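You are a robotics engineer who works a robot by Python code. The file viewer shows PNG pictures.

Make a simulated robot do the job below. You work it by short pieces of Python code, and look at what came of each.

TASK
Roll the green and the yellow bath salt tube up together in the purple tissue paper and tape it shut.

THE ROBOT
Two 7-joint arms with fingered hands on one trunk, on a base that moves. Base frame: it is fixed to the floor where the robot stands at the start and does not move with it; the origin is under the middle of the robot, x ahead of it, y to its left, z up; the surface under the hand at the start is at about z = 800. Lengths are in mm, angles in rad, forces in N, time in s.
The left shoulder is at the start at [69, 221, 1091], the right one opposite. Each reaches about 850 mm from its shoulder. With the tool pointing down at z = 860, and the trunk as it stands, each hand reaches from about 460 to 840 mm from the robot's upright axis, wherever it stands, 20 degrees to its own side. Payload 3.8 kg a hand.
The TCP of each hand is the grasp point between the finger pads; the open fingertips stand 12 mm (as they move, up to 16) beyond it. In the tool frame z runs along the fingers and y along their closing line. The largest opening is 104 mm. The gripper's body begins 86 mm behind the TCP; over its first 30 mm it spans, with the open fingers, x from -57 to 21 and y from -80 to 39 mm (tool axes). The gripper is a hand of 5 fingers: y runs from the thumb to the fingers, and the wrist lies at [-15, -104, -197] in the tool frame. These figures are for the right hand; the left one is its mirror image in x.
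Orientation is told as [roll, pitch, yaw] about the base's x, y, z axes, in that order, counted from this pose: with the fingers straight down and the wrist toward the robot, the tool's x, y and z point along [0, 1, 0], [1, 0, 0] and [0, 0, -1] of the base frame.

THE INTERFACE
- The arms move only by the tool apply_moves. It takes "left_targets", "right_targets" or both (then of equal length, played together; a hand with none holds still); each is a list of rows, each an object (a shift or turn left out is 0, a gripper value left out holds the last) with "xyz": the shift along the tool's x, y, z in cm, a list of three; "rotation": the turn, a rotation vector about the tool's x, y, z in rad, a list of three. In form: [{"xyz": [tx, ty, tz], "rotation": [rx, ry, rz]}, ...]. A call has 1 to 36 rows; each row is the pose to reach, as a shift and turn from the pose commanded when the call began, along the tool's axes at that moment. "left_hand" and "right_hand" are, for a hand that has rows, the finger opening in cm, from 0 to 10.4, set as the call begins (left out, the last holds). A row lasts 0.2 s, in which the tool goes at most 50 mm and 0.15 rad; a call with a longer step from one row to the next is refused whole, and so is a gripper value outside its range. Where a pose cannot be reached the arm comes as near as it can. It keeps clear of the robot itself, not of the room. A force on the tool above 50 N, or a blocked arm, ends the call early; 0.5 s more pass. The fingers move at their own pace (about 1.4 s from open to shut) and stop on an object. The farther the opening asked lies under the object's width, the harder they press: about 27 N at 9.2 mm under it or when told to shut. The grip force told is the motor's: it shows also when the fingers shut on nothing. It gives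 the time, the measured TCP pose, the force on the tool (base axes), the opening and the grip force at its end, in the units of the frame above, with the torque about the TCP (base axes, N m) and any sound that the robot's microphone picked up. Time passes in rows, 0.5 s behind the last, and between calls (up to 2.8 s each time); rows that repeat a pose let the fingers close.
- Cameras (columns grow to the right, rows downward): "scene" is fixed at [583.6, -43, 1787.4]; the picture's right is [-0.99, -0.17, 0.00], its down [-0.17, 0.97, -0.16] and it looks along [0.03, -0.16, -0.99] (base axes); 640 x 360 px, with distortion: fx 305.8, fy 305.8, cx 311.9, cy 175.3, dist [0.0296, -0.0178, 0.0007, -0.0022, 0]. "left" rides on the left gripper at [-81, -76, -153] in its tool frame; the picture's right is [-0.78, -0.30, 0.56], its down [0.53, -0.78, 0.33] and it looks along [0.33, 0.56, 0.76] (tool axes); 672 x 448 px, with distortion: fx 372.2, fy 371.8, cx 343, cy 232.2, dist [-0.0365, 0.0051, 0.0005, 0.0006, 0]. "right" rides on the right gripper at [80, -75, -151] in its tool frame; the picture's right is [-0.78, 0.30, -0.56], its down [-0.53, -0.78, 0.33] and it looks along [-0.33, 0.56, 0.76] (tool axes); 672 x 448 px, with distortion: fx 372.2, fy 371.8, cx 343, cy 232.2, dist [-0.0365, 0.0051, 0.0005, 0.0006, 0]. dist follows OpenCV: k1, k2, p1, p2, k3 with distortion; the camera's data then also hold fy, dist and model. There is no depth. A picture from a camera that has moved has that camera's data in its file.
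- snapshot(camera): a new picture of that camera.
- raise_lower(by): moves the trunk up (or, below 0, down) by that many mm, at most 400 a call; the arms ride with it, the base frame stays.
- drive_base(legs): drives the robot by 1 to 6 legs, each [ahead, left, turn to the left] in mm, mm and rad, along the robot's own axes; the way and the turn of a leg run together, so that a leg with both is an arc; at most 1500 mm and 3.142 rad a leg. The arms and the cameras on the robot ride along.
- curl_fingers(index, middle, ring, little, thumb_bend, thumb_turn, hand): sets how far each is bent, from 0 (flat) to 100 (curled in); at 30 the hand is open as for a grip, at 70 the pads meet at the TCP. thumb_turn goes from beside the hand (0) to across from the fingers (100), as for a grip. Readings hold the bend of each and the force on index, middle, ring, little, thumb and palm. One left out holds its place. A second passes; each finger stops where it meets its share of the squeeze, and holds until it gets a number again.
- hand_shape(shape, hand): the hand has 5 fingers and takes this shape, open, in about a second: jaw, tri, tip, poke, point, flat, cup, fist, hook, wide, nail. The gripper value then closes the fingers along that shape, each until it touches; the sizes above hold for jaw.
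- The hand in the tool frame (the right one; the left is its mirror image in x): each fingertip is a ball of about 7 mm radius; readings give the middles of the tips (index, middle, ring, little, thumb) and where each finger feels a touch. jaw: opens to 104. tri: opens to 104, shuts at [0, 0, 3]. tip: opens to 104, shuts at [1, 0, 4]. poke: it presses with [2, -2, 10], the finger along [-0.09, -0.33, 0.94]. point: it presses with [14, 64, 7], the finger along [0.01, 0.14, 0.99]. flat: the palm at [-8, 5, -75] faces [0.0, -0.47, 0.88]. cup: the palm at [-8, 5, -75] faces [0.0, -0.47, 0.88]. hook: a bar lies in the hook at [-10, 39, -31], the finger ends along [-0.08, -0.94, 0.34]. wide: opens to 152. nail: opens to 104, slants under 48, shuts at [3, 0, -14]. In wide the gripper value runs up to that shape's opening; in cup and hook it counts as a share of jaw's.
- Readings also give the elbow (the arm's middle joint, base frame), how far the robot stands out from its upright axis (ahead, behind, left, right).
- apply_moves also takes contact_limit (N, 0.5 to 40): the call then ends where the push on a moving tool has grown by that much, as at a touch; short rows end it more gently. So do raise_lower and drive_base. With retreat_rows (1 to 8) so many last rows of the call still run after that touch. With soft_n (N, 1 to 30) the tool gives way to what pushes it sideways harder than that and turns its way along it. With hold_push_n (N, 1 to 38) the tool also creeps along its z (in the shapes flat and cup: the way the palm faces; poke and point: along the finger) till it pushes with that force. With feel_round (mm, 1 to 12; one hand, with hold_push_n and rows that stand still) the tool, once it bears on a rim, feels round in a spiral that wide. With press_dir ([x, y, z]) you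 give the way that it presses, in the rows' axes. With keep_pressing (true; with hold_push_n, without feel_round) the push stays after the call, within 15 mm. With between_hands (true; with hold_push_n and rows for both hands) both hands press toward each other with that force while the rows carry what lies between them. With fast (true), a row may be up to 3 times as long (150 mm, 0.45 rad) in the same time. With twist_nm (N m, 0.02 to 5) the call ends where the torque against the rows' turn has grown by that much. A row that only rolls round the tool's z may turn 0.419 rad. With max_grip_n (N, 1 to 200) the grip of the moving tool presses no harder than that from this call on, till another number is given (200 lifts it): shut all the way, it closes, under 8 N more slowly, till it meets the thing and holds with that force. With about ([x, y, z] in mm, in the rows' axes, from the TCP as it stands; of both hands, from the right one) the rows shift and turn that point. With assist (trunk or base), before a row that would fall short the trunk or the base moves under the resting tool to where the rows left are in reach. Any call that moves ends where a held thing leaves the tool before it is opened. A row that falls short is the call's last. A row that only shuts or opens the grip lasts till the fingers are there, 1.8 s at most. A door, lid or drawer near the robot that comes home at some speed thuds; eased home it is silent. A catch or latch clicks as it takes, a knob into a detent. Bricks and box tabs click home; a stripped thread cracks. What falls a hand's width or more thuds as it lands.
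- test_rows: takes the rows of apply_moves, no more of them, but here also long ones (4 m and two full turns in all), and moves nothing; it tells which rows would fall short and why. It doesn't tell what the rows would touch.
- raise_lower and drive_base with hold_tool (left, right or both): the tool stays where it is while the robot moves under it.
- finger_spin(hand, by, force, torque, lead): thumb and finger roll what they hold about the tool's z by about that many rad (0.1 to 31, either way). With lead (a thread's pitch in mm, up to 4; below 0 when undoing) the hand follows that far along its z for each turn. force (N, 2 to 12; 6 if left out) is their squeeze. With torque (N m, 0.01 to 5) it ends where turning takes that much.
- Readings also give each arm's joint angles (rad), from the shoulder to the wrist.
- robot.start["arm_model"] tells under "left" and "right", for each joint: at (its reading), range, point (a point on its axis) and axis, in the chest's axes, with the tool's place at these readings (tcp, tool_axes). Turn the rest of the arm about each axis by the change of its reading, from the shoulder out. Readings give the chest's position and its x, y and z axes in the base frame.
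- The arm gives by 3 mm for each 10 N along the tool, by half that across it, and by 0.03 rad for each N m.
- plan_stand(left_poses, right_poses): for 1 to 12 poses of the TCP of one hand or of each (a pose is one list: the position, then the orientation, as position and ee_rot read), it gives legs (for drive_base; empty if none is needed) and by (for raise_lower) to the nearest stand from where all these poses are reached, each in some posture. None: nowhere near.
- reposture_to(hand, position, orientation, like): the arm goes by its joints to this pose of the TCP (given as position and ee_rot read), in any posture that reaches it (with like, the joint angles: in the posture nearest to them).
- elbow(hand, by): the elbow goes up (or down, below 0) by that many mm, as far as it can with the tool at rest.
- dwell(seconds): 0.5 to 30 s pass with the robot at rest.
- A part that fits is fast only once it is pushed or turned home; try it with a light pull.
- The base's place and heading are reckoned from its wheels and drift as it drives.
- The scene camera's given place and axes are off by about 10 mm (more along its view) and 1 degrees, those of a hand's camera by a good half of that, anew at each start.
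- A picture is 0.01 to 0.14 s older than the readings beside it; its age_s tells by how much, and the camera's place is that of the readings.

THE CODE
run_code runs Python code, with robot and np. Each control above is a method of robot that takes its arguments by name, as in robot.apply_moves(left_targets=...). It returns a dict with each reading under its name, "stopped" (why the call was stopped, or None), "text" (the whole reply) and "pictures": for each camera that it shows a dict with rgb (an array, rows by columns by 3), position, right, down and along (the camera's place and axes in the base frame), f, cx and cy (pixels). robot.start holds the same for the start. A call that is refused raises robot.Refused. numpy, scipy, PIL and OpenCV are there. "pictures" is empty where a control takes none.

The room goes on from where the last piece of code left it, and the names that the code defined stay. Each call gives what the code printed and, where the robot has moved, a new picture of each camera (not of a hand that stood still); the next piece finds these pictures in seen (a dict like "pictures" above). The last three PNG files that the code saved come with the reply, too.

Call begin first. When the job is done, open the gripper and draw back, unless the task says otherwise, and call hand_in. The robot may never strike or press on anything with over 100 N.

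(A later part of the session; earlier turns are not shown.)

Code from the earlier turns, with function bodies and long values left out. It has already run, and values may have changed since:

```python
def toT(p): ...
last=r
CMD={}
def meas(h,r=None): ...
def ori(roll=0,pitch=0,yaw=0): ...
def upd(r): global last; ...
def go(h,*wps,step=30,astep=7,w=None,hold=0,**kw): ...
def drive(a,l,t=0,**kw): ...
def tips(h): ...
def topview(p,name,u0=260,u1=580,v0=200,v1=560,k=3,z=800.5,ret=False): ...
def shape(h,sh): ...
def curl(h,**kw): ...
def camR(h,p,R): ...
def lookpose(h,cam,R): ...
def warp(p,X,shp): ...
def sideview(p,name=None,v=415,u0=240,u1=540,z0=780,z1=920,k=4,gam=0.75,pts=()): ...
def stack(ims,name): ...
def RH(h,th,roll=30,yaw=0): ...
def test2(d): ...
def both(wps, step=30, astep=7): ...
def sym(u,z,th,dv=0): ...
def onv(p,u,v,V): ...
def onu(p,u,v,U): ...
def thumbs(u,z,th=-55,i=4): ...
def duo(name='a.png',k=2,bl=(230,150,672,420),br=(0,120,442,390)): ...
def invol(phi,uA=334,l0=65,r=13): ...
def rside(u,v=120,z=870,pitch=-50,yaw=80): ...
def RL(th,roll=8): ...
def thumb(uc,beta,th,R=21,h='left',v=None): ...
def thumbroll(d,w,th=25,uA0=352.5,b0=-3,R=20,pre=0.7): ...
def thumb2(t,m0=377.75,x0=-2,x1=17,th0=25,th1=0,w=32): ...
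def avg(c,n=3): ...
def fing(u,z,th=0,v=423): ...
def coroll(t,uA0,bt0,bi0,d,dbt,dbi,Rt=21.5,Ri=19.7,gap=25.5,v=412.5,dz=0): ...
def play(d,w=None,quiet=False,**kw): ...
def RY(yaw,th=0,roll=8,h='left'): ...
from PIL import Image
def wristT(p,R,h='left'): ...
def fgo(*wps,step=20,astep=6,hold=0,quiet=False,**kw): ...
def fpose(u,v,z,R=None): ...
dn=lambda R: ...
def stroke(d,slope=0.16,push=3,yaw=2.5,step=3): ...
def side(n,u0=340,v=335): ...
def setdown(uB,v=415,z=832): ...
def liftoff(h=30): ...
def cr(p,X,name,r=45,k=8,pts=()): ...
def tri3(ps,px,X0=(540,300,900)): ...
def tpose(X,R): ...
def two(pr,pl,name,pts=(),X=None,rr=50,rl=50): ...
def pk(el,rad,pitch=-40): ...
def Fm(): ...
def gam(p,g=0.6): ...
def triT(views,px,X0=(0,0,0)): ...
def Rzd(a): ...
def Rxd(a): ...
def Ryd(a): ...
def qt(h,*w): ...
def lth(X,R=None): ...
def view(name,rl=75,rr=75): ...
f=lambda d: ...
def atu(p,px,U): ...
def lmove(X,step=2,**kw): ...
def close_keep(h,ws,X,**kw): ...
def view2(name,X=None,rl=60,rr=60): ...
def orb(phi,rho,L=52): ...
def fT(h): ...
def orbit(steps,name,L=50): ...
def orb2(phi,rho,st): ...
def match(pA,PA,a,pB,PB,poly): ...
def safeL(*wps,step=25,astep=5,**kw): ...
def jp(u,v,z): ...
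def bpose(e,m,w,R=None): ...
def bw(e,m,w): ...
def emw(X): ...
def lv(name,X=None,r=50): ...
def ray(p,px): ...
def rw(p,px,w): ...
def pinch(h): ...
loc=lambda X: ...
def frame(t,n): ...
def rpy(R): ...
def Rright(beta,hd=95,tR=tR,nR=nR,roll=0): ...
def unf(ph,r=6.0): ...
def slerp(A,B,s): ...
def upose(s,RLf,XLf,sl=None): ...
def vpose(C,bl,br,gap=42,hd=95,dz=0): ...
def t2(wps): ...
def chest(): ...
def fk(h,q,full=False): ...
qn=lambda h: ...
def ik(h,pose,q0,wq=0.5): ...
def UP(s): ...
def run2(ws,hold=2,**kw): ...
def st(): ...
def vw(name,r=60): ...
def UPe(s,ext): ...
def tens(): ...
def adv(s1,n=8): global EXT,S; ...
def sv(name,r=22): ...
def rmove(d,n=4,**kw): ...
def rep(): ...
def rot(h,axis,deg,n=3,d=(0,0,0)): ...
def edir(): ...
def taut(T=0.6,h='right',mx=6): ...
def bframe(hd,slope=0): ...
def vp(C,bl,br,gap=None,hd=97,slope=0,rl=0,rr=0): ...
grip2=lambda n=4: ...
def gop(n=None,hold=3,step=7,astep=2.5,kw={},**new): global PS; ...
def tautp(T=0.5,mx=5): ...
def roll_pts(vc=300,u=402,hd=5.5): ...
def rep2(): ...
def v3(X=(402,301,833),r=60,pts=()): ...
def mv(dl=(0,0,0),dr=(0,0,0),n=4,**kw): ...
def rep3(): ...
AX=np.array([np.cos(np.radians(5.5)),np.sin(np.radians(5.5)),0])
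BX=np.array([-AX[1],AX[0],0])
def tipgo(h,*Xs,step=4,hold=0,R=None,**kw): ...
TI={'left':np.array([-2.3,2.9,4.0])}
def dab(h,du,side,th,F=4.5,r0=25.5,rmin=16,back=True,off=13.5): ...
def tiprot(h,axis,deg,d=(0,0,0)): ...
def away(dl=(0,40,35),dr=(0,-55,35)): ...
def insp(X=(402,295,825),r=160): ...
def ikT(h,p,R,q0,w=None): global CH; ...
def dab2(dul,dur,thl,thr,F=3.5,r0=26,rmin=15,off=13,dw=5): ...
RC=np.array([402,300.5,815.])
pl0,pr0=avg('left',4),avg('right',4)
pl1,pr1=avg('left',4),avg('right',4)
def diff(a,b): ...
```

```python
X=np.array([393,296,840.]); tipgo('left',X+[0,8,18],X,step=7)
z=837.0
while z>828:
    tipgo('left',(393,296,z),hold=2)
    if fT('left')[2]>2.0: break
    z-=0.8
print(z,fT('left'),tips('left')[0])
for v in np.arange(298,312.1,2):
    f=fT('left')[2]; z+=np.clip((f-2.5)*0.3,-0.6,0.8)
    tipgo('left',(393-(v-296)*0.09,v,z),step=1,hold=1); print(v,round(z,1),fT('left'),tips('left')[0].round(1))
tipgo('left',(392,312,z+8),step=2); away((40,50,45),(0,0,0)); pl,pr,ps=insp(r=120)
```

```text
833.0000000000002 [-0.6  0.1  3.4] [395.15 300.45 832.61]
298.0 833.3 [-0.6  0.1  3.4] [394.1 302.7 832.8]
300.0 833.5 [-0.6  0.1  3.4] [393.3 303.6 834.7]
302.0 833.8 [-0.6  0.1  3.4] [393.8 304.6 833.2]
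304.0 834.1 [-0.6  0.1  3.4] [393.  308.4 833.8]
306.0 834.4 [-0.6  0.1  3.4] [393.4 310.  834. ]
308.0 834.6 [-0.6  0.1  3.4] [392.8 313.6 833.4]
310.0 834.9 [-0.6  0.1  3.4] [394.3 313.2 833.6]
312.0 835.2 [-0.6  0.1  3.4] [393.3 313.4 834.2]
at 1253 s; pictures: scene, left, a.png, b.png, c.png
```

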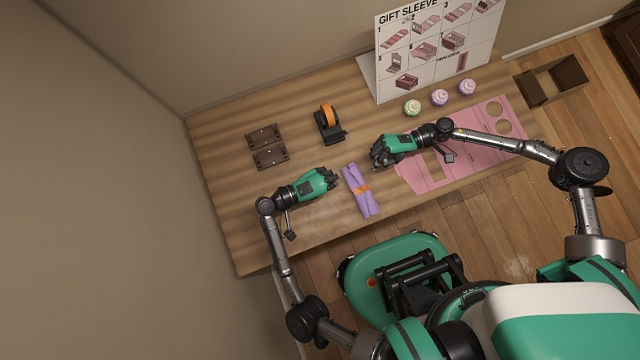

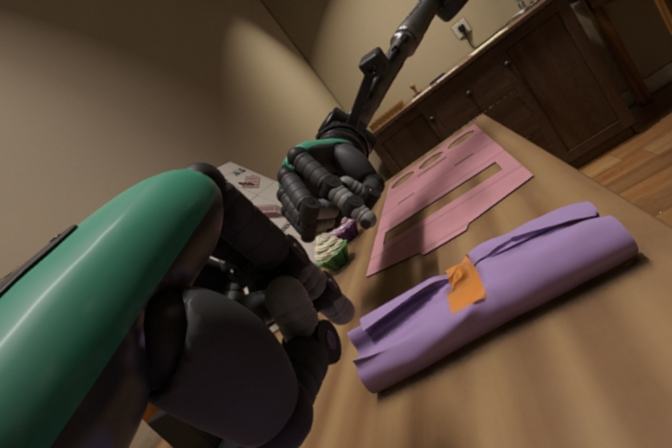

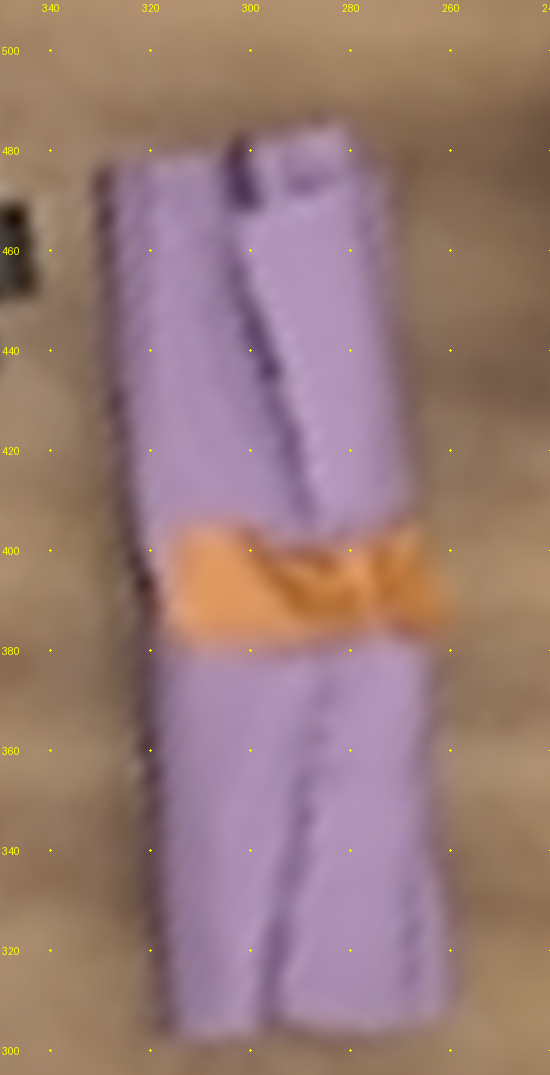

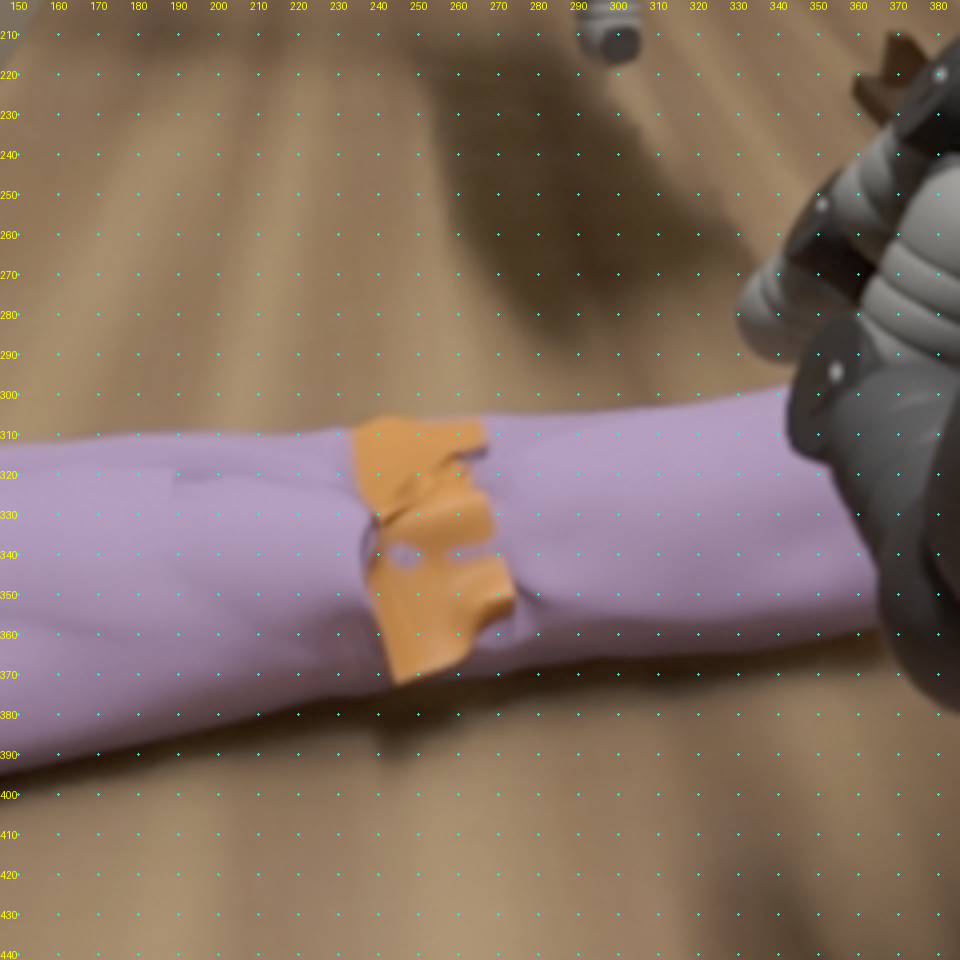

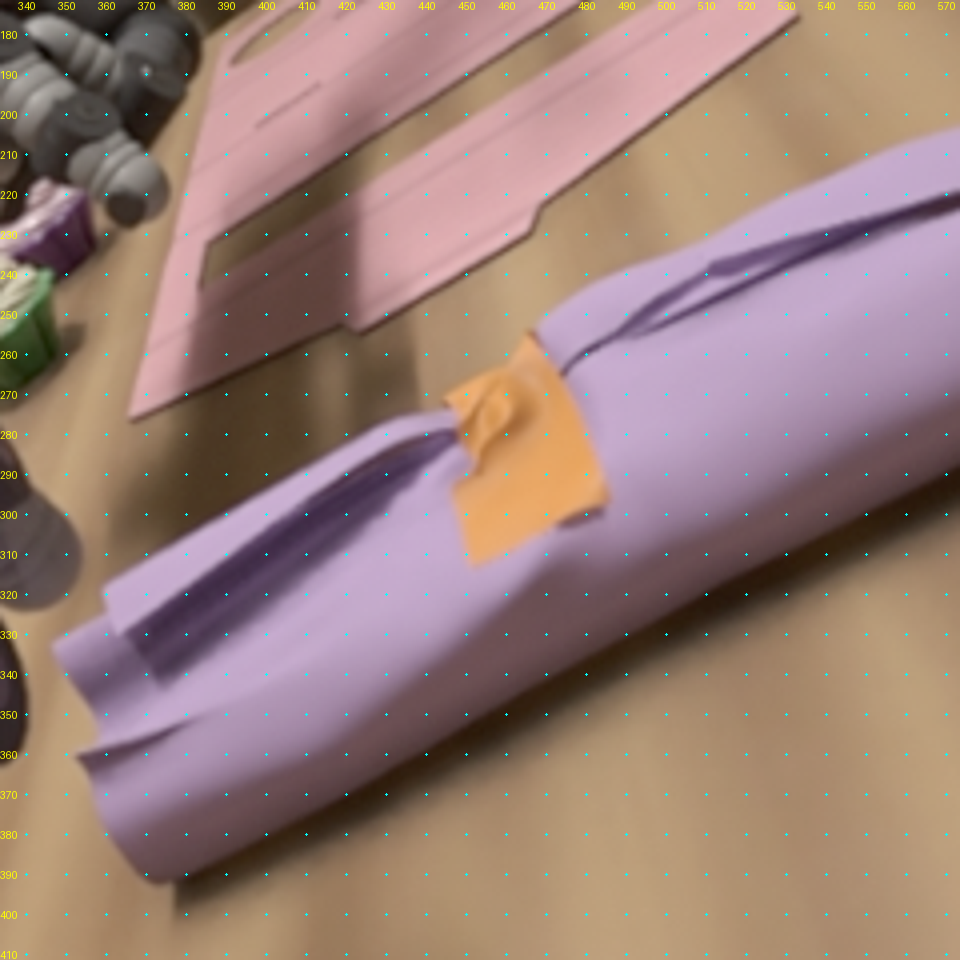

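```python
X=np.array([393,297,840.]); tipgo('left',X+[0,8,18],X,step=7)
z=836.0
while z>828:
    tipgo('left',(393,297,z),hold=2)
    if fT('left')[2]>2.0: break
    z-=0.8
print(z,fT('left'),tips('left')[0])
for v in np.arange(299,307.1,2):
    f=fT('left')[2]; z+=np.clip((f-3)*0.25,-0.6,0.6)
    tipgo('left',(393-(v-297)*0.1,v,z),step=1,hold=3); print(v,round(z,1),fT('left'),tips('left')[0].round(1))
tipgo('left',(392,307,z+9),step=2); away((40,50,45),(0,0,0)); pl,pr,ps=insp(r=120)
```

```text
832.8000000000002 [ 0.6 -0.4  3.2] [392.52 301.54 831.83]
299.0 832.9 [ 1.4 -0.8  6.9] [392.9 307.5 831. ]
301.0 833.5 [ 0.2 -0.3  5.9] [392.1 308.6 832.9]
303.0 834.1 [ 1.  -0.2  4.9] [391.8 312.4 833.2]
305.0 834.5 [-0.9 -0.1  4.9] [391.6 313.2 832.9]
307.0 835.0 [-0.8  0.2  5.6] [391.  317.4 832.7]
at 1273 s; pictures: scene, left, a.png, b.png, c.png
```

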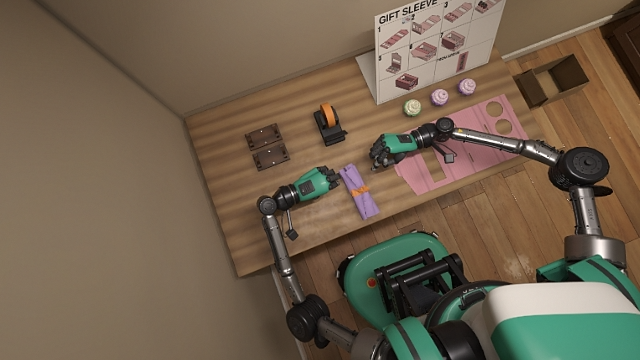

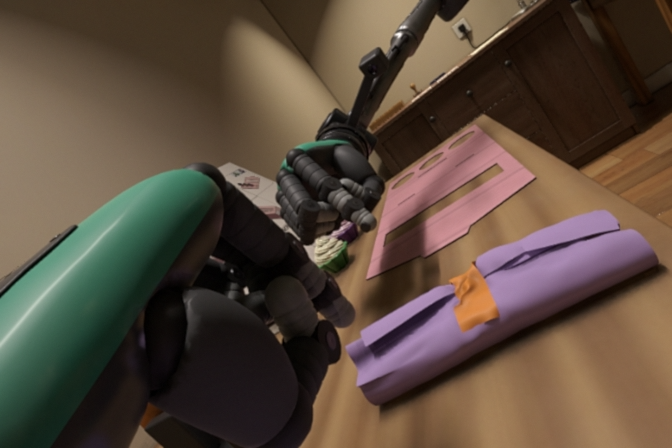

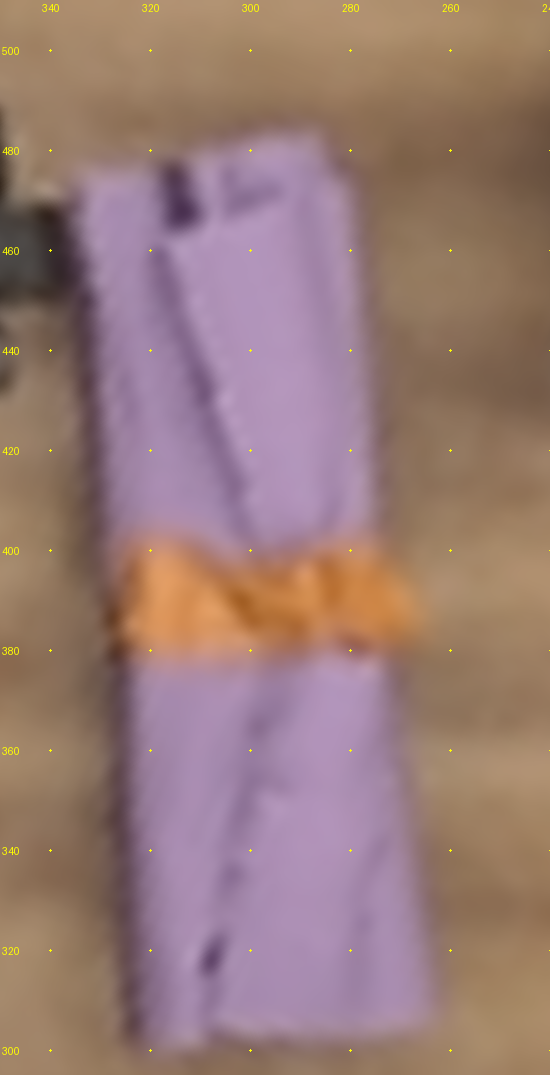

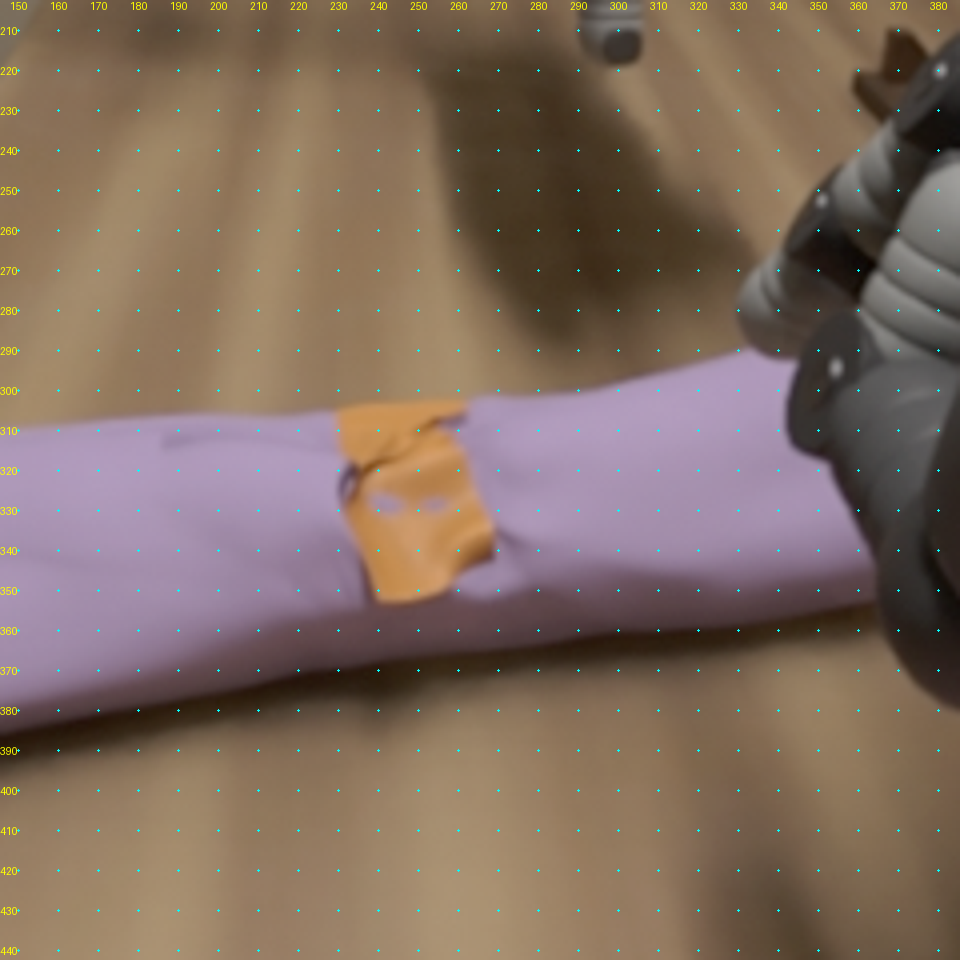

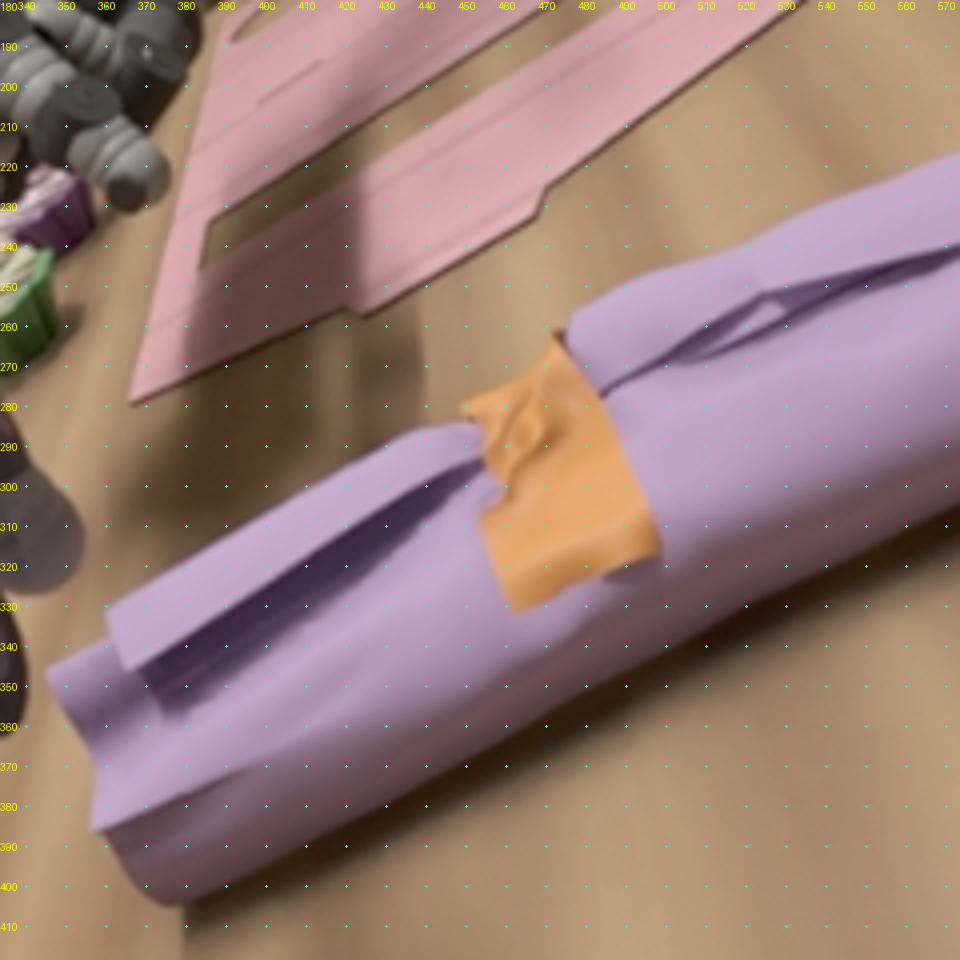

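```python
RC=np.array([390,297.5,815.])
d=both([{'left':(RC+[0,48,30]-CMD['left'][1]@TI['left'],CMD['left'][1]),'right':(RC+[0,-50,30]-CMD['right'][1]@TI['right'],CMD['right'][1])}],step=8); play(d,quiet=True)
dab2(-4,-4,58,62,F=4,r0=27)
away((45,35,50),(35,-45,55)); pl,pr,ps=insp(X=(390,297,825),r=120)
```

```text
dab2 -4 -4 58 62 {'left': (18.0, 20.5, array([-0.9,  5.5,  0.9])), 'right': (18.6, 18.8, array([ 0.9, -4.7,  3. ]))}
at 1292 s; pictures: scene, right, left, a.png, b.png, c.png
```

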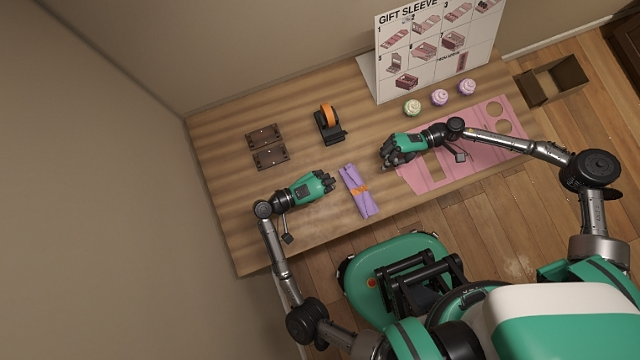

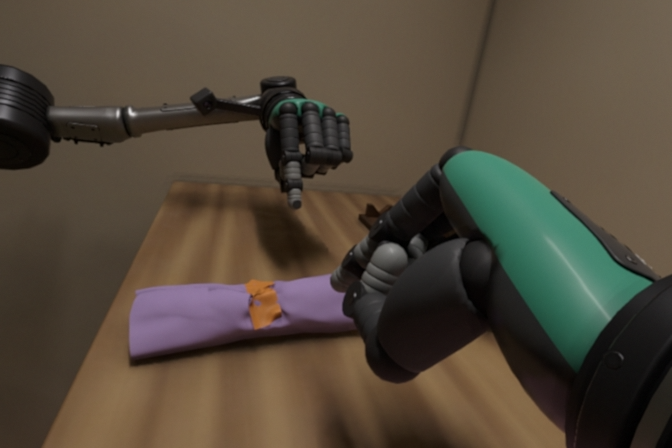

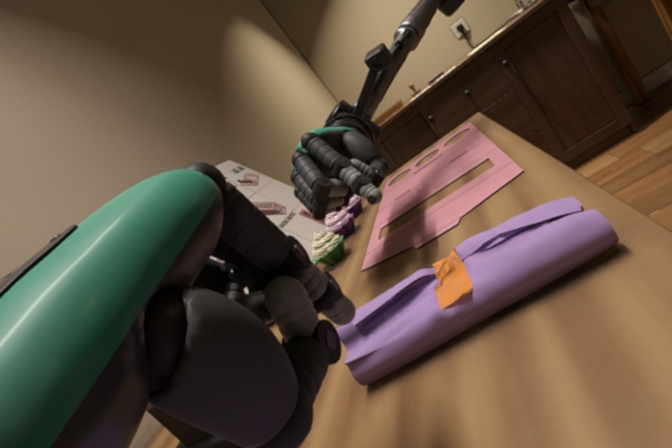

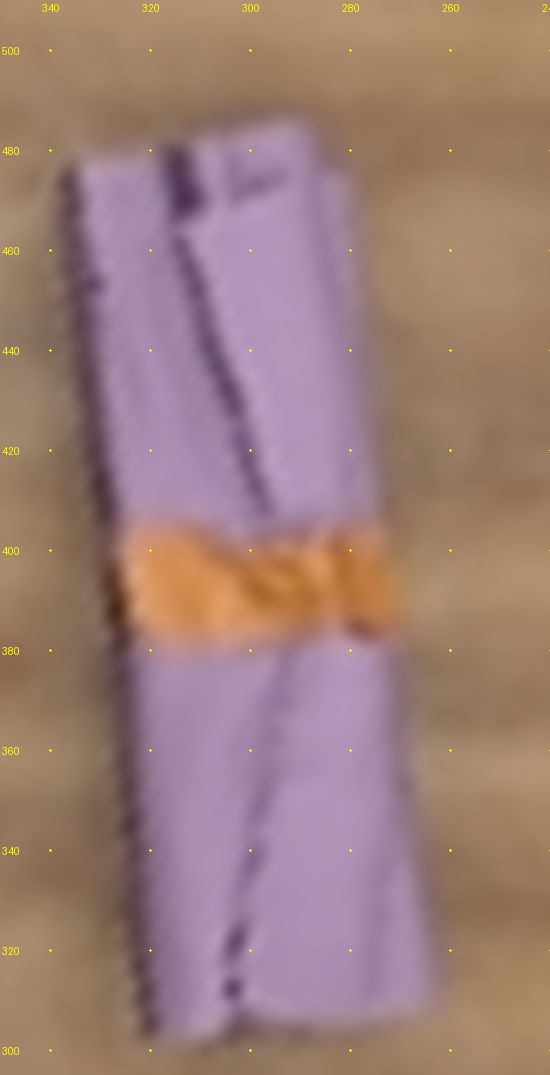

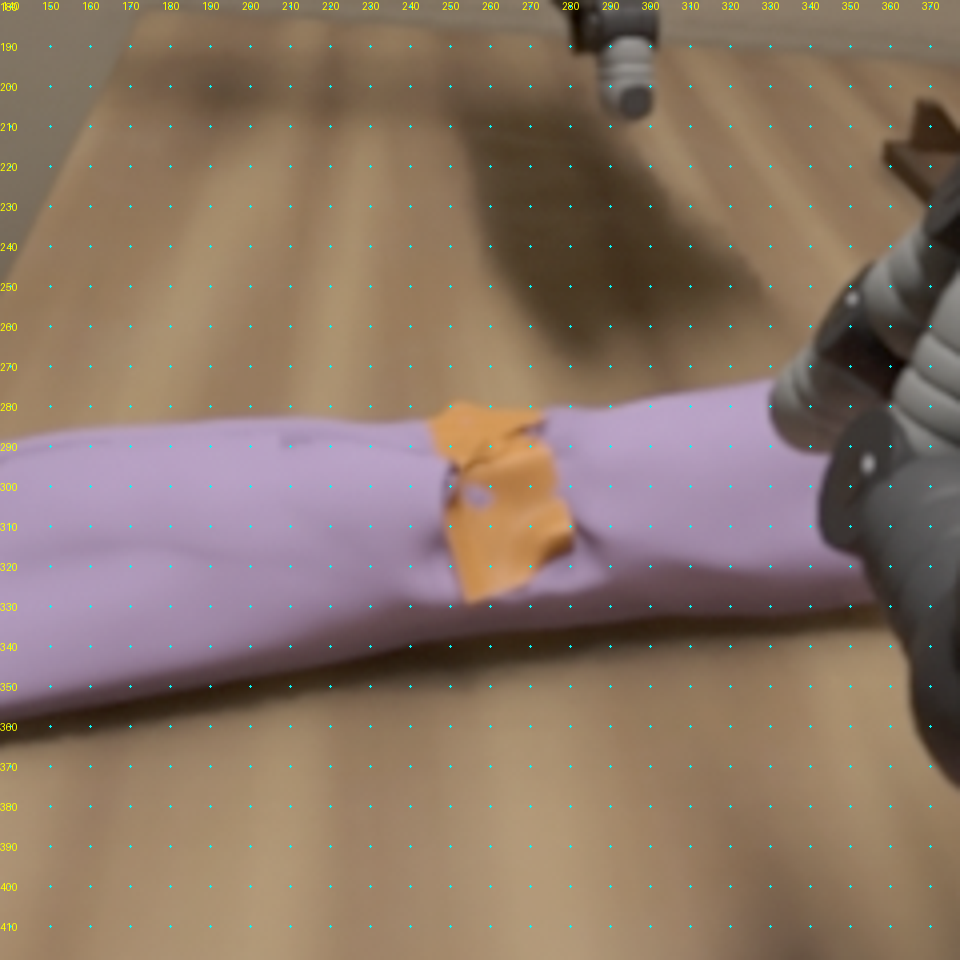

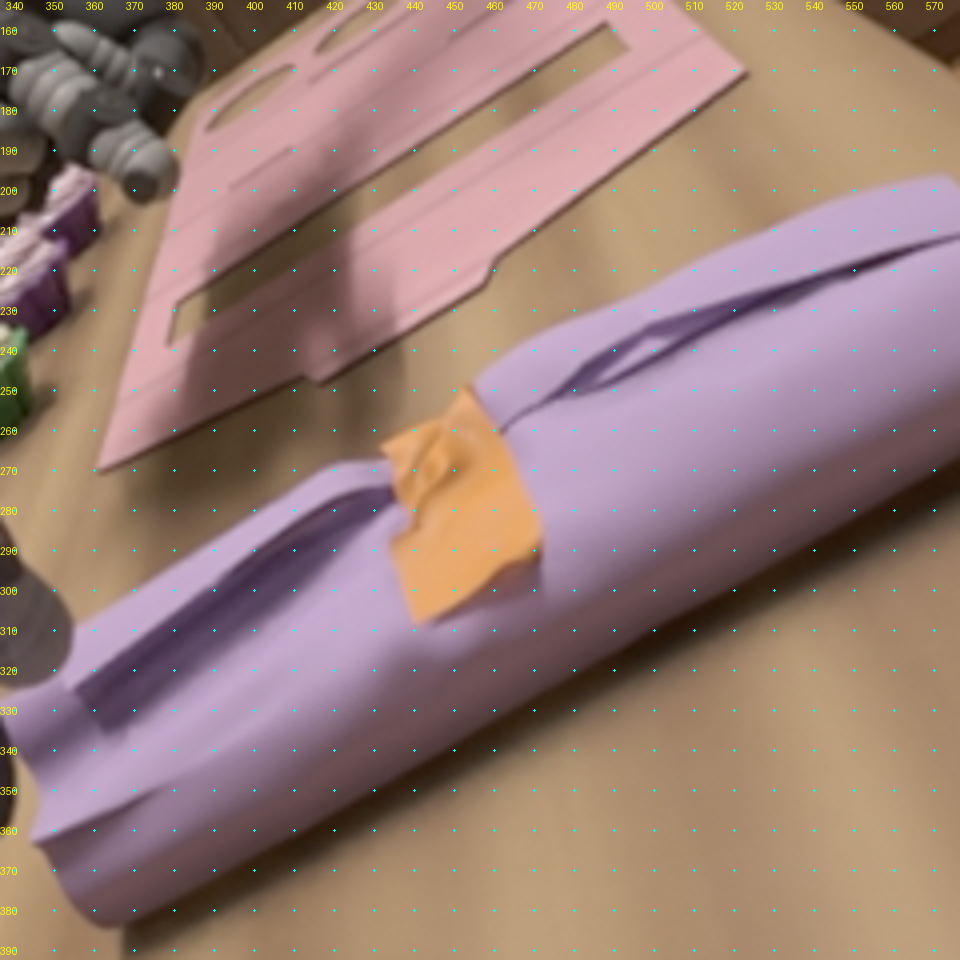

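```python
RC=np.array([393,297.5,815.])
d=both([{'left':(RC+[0,38,36]-CMD['left'][1]@TI['left'],CMD['left'][1]),'right':(RC+[0,-40,36]-CMD['right'][1]@TI['right'],CMD['right'][1])}],step=8); play(d,quiet=True)
TI['left']=np.array([-2.3,1.0,4.0])
dab2(-4,-4,25,25,F=4,r0=24,off=12)
away((45,40,40),(35,-55,45)); pl,pr,ps=insp(X=(393,297,825),r=120)
```

```text
dab2 -4 -4 25 25 {'left': (18.0, 20.6, array([-0.7,  1.7,  3.3])), 'right': (16.2, 17.6, array([ 0.2, -1.6,  4.5]))}
at 1309 s; pictures: scene, right, left, a.png, b.png, c.png
```

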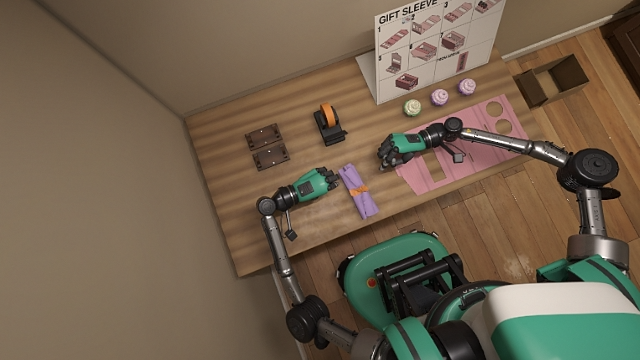

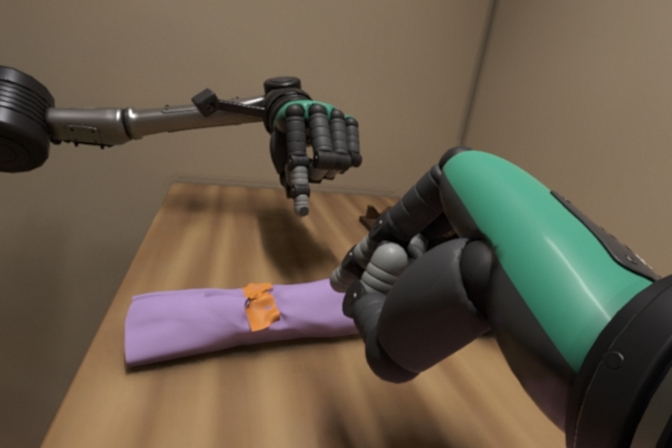

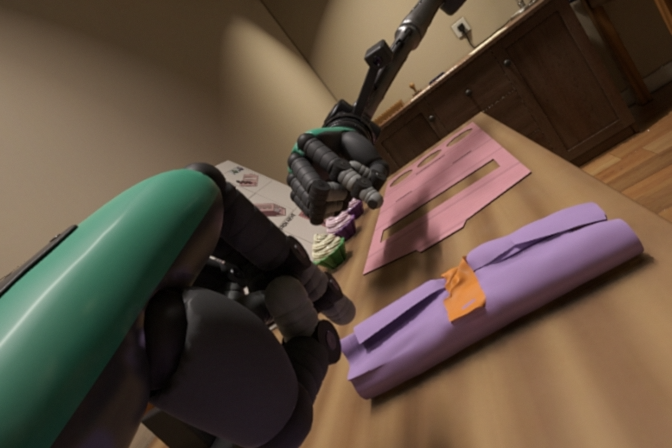

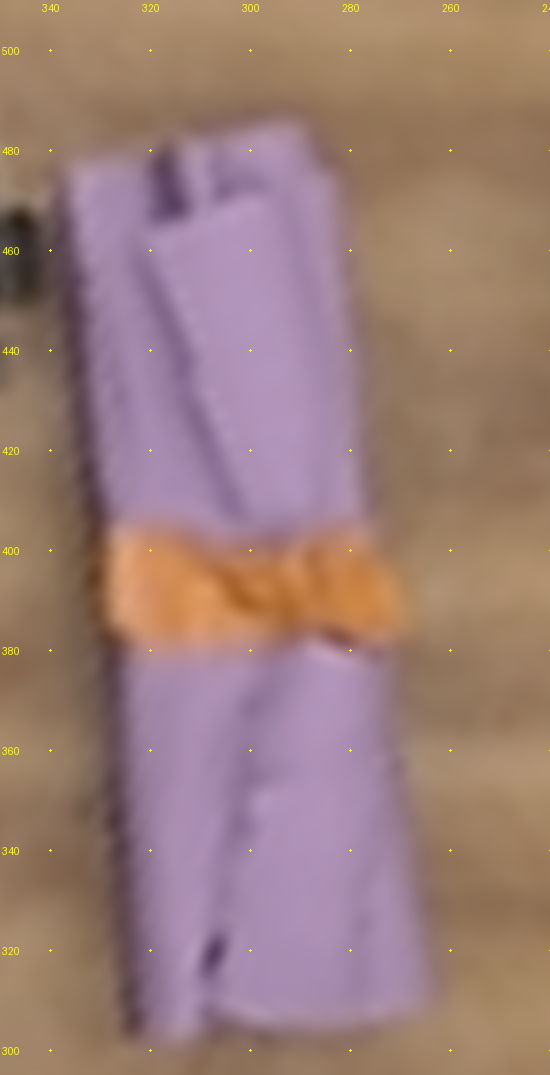

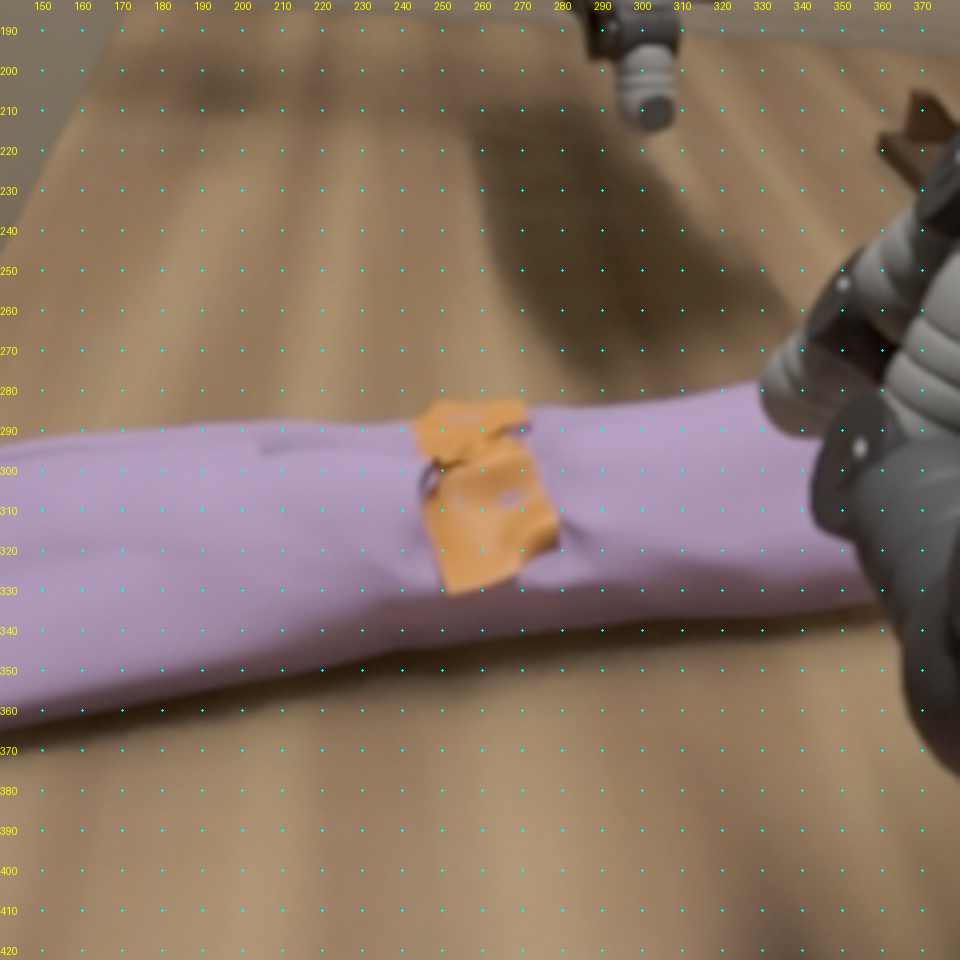

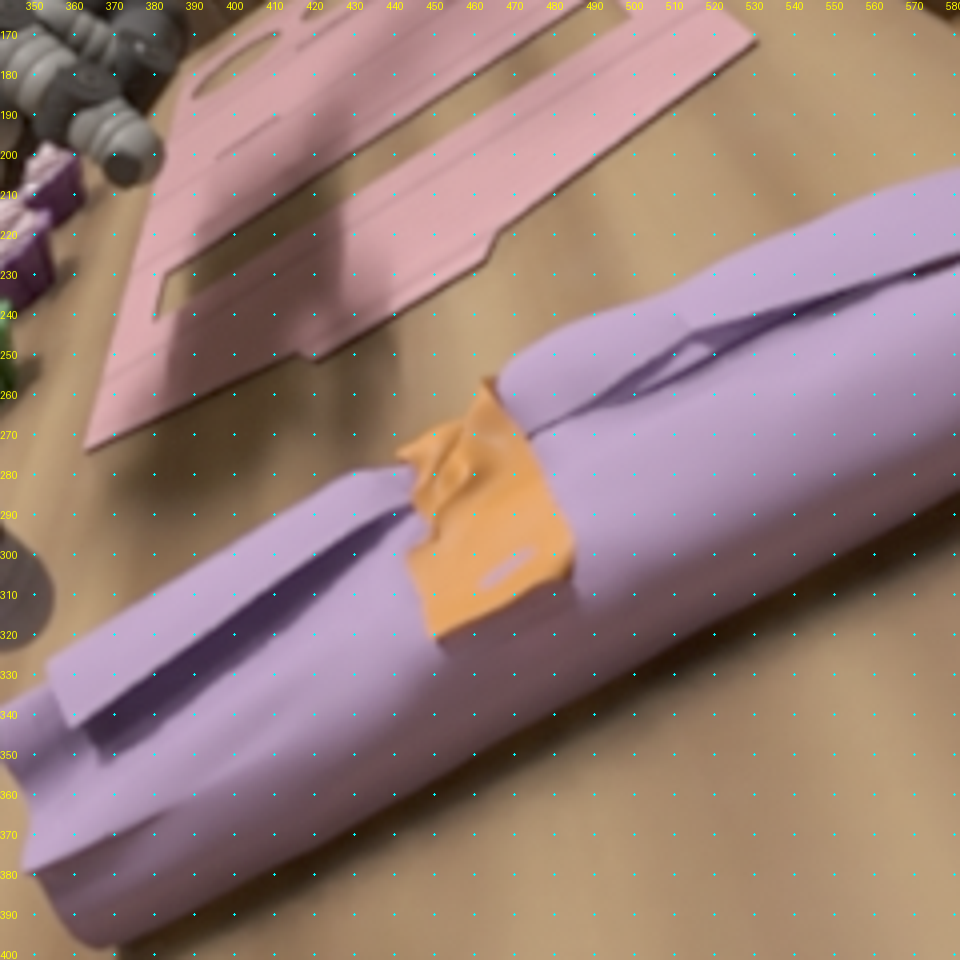

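```python
Rl=ori(0,-45,-60)
safeL((CMD['left'][0]+[0,15,50],CMD['left'][1]),(np.array([420,420,980.]),Rl))
Rv=ori(0,-55,10); camT=np.array([190,268,868.]); pv=camT-Rv@np.array([80,-75,-151.]); print(pv,pv+Rv@[-15,-104,-197])
w0=(CMD['right'][0]+[0,-15,35],CMD['right'][1]); w1=(np.array([400,185,915.]),slerp(CMD['right'][1],Rv,0.6)); w2=(pv+[0,-5,45],Rv); w3=(pv,Rv)
q=qn('right')
for w in (w0,w1,w2,w3):
    q,e,pts=ikT('right',*w,q); print(q,round(e,2),pts[3].round(),pts[5].round())
print(qt('right',w0,w1,w2,w3))
```

```text
elbow tucked [152.34 505.55 874.1 ]
t 1313.2 stopped: None | base [103.9, 169.6, -1.043] chest [121.4, 141.6, 1097.9]
  left T [420.78 421.48 979.  ] rpy [ -0.23 -44.92 -59.6 ] F [ 0.84 -0.15 -0.1 ] w 0.0 gf 0.1 ff [0.0, 0.0, 0.0, 0.0, 0.0, 0.0] elb [ 82.77 520.63 842.5 ] q [0.49, 0.394, 0.447, 1.908, 1.632, -1.527, -0.801]
[368.07 218.16 842.83] [153.01 165.01 870.63]
[ 1.65  0.74 -1.7   1.54 -0.07  0.72  1.94] 0.0 [ 207. -223. 1055.] [451. -15. 980.]
[ 1.57  0.99 -1.76  2.31 -0.38 -0.65  1.89] 0.0 [ 152. -276. 1046.] [249.  31. 975.]
[ 1.34  0.48 -1.86  2.25 -0.63 -1.68  1.68] 0.01 [ 218. -159.  967.] [153. 160. 915.]
[ 1.28  0.45 -1.92  2.14 -0.72 -1.66  1.75] 0.0 [ 212. -149.  949.] [153. 165. 870.]
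every row is in reach
at 1313 s; pictures: scene, left
```

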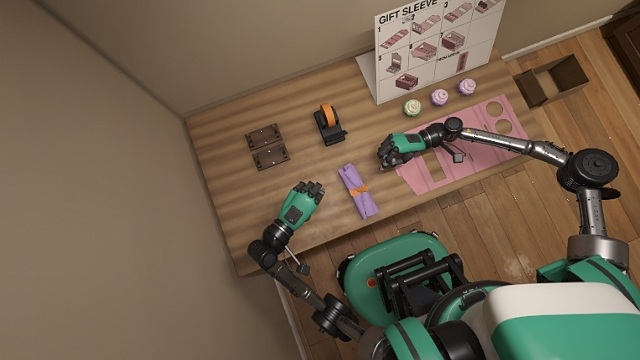

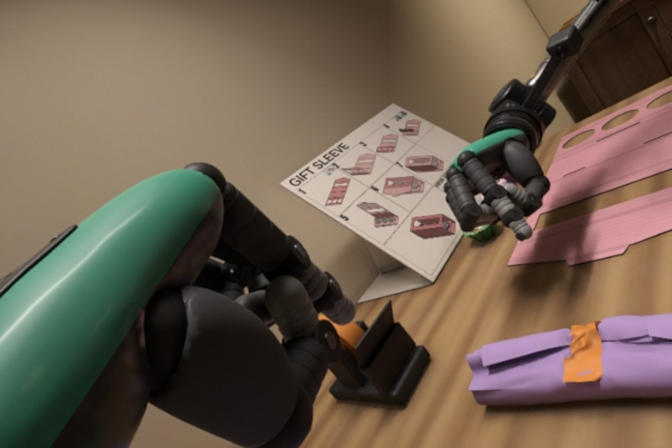

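```python
for w in (w0,w1,w2,w3):
    r=go('right',w,step=15,astep=4,hold=2,quiet=True)
    print(r['stopped'],meas('right')[0],fT('right'),qn('right'),toT(np.array(last['right_elbow'])).round())
    if r['stopped'] or np.linalg.norm(meas('right')[0]-w[0])>8: break
pr=avg('right',5); Image.fromarray(gam(pr,0.6)['rgb']).crop((0,140,336,448)).resize((1008,924),Image.BICUBIC).save('a.png')
```

```text
None [428.2  200.26 923.6 ] [-0.3 -0.   0.5] [ 1.69  0.74 -1.75  1.55 -0.01  0.71  1.9 ] [ 209. -224. 1061.]
None [399.49 186.25 914.4 ] [0.1 0.2 0.1] [ 1.33  1.   -1.52  2.32 -0.28 -0.62  1.69] [ 139. -275. 1010.]
None [367.76 215.   887.1 ] [-0.2 -0.3 -0.1] [ 1.07  0.52 -1.63  2.25 -0.78 -1.53  1.5 ] [ 176. -166.  914.]
None [367.85 220.19 842.  ] [-0.1  0.2 -0.3] [ 1.02  0.5  -1.69  2.15 -0.86 -1.5   1.6 ] [ 169. -162.  902.]
at 1321 s; pictures: scene, right, a.png
```

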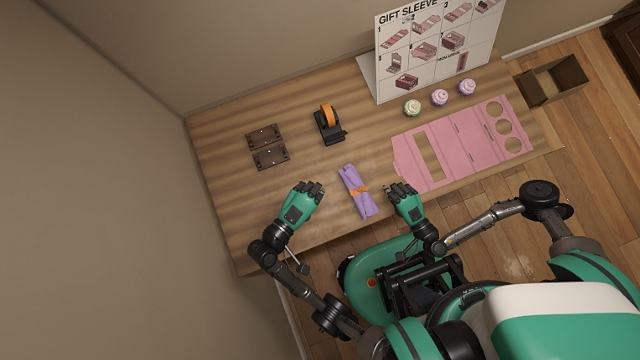

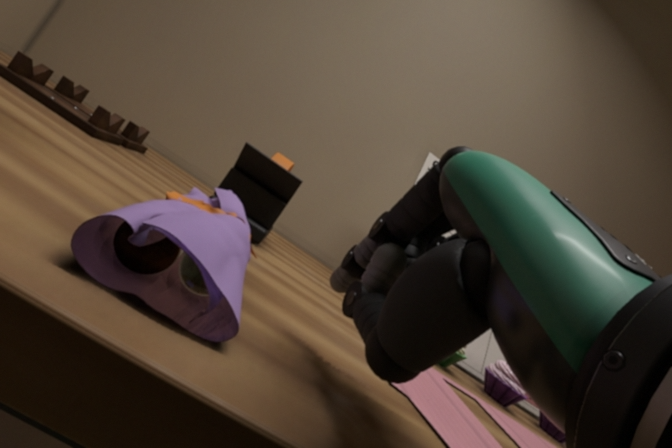

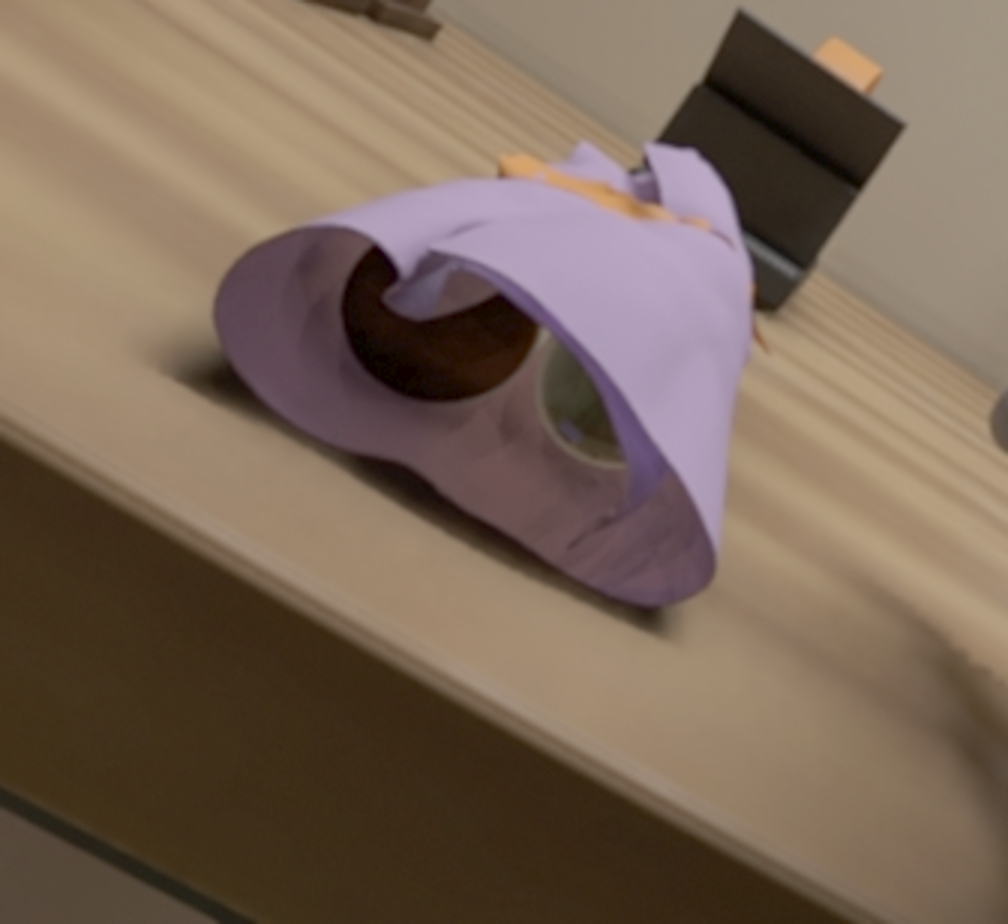

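```python
go('right',(CMD['right'][0]+[0,-10,60],CMD['right'][1]),(np.array([350,130,985.]),ori(0,-50,25)),step=15,astep=4,hold=2,quiet=True)
safeL((np.array([375,410,1000.]),ori(0,-45,-60)))
shape('left','jaw'); shape('right','jaw')
play({h:[CMD[h]]*5 for h in ('left','right')},{'left':80,'right':80},quiet=True)
drive(-90,-30)
r=upd(robot.dwell(seconds=8)); print(r['stopped'],r.get('stops so far'),r['left_gripper_width'],r['right_gripper_width'],fT('left'),fT('right'))
ps=avg('scene',5); s0=robot.start['pictures']['scene']['rgb']
W=Image.new('RGB',(1200,1320)); W.paste(Image.fromarray(s0).crop((170,20,570,240)).resize((1200,660),Image.BICUBIC),(0,0)); W.paste(Image.fromarray(ps['rgb']).crop((170,20,570,240)).resize((1200,660),Image.BICUBIC),(0,660)); W.save('a.png')
topview(gam(ps,0.9),'b.png',285,510,240,350,5,825)
```

```text
!! off by 63.819821520313944 8.354451069146169
TXT ['right hand out of reach, approached as far as the arm can: row 9 (row 9: joint 4 at its end (1 is at the shoulder); short by 5.0 mm and 0.017 rad)']
t 1324.3 stopped: None | base [103.9, 169.6, -1.043] chest [121.9, 141.2, 1097.8]
  left T [374.85 410.47 999.5 ] rpy [ -0.29 -44.86 -59.77] F [-0.31  0.07  0.4 ] w 0.0 gf 0.0 ff [0.1, 0.0, 0.0, 0.0, 0.1, 0.0] elb [ 61.33 521.27 831.7 ] q [0.41, 0.386, 0.52, 2.089, 1.67, -1.545, -0.688]
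left jaw [34.0, 33.0, 37.0, 39.0, 35.0, 98.0] [[-6.1, 51.2, 5.6], [10.8, 55.9, 4.7], [26.8, 50.3, 1.7], [43.1, 49.2, -15.4], [0.5, -56.0, 4.0]]
right jaw [35.0, 32.0, 36.0, 42.0, 35.0, 98.0] [[4.9, 50.1, 5.2], [-11.4, 56.1, 4.0], [-26.9, 50.9, 1.9], [-43.0, 48.4, -15.2], [-0.4, -56.0, 1.9]]
t 1330.0 stopped: None | base [37.5, 231.9, -1.04] chest [52.8, 202.9, 1097.6]
  left T [290.11 384.38 999.  ] rpy [ -0.   -45.03 -59.95] F [-0.39  0.7   0.1 ] w 82.4 gf 0.0 ff [0.1, 0.0, 0.1, 0.0, 0.1, 0.0] elb [-24.57 492.27 832.8 ] q [0.41, 0.386, 0.518, 2.086, 1.672, -1.546, -0.695]
  right T [271.4 145.5 938.9] rpy [ -0.23 -52.77  17.06] F [-0.53  0.09  1.  ] w 82.5 gf 0.1 ff [0.0, 0.0, 0.0, 0.0, 0.0, 0.0] elb [  69.92 -263.79  960.6 ] q [1.157, 0.791, -1.529, 2.51, -0.559, -1.37, 1.457]
[522.0, 343.0, 488.0, 463.0] [-179.46  151.58    0.  ] -0.5876106936056189
None 2 82.4 82.5 [-0.1  0.1  0.1] [ 0.  -0.1 -0.1]
at 1338 s; pictures: scene, right, left, a.png, b.png
```

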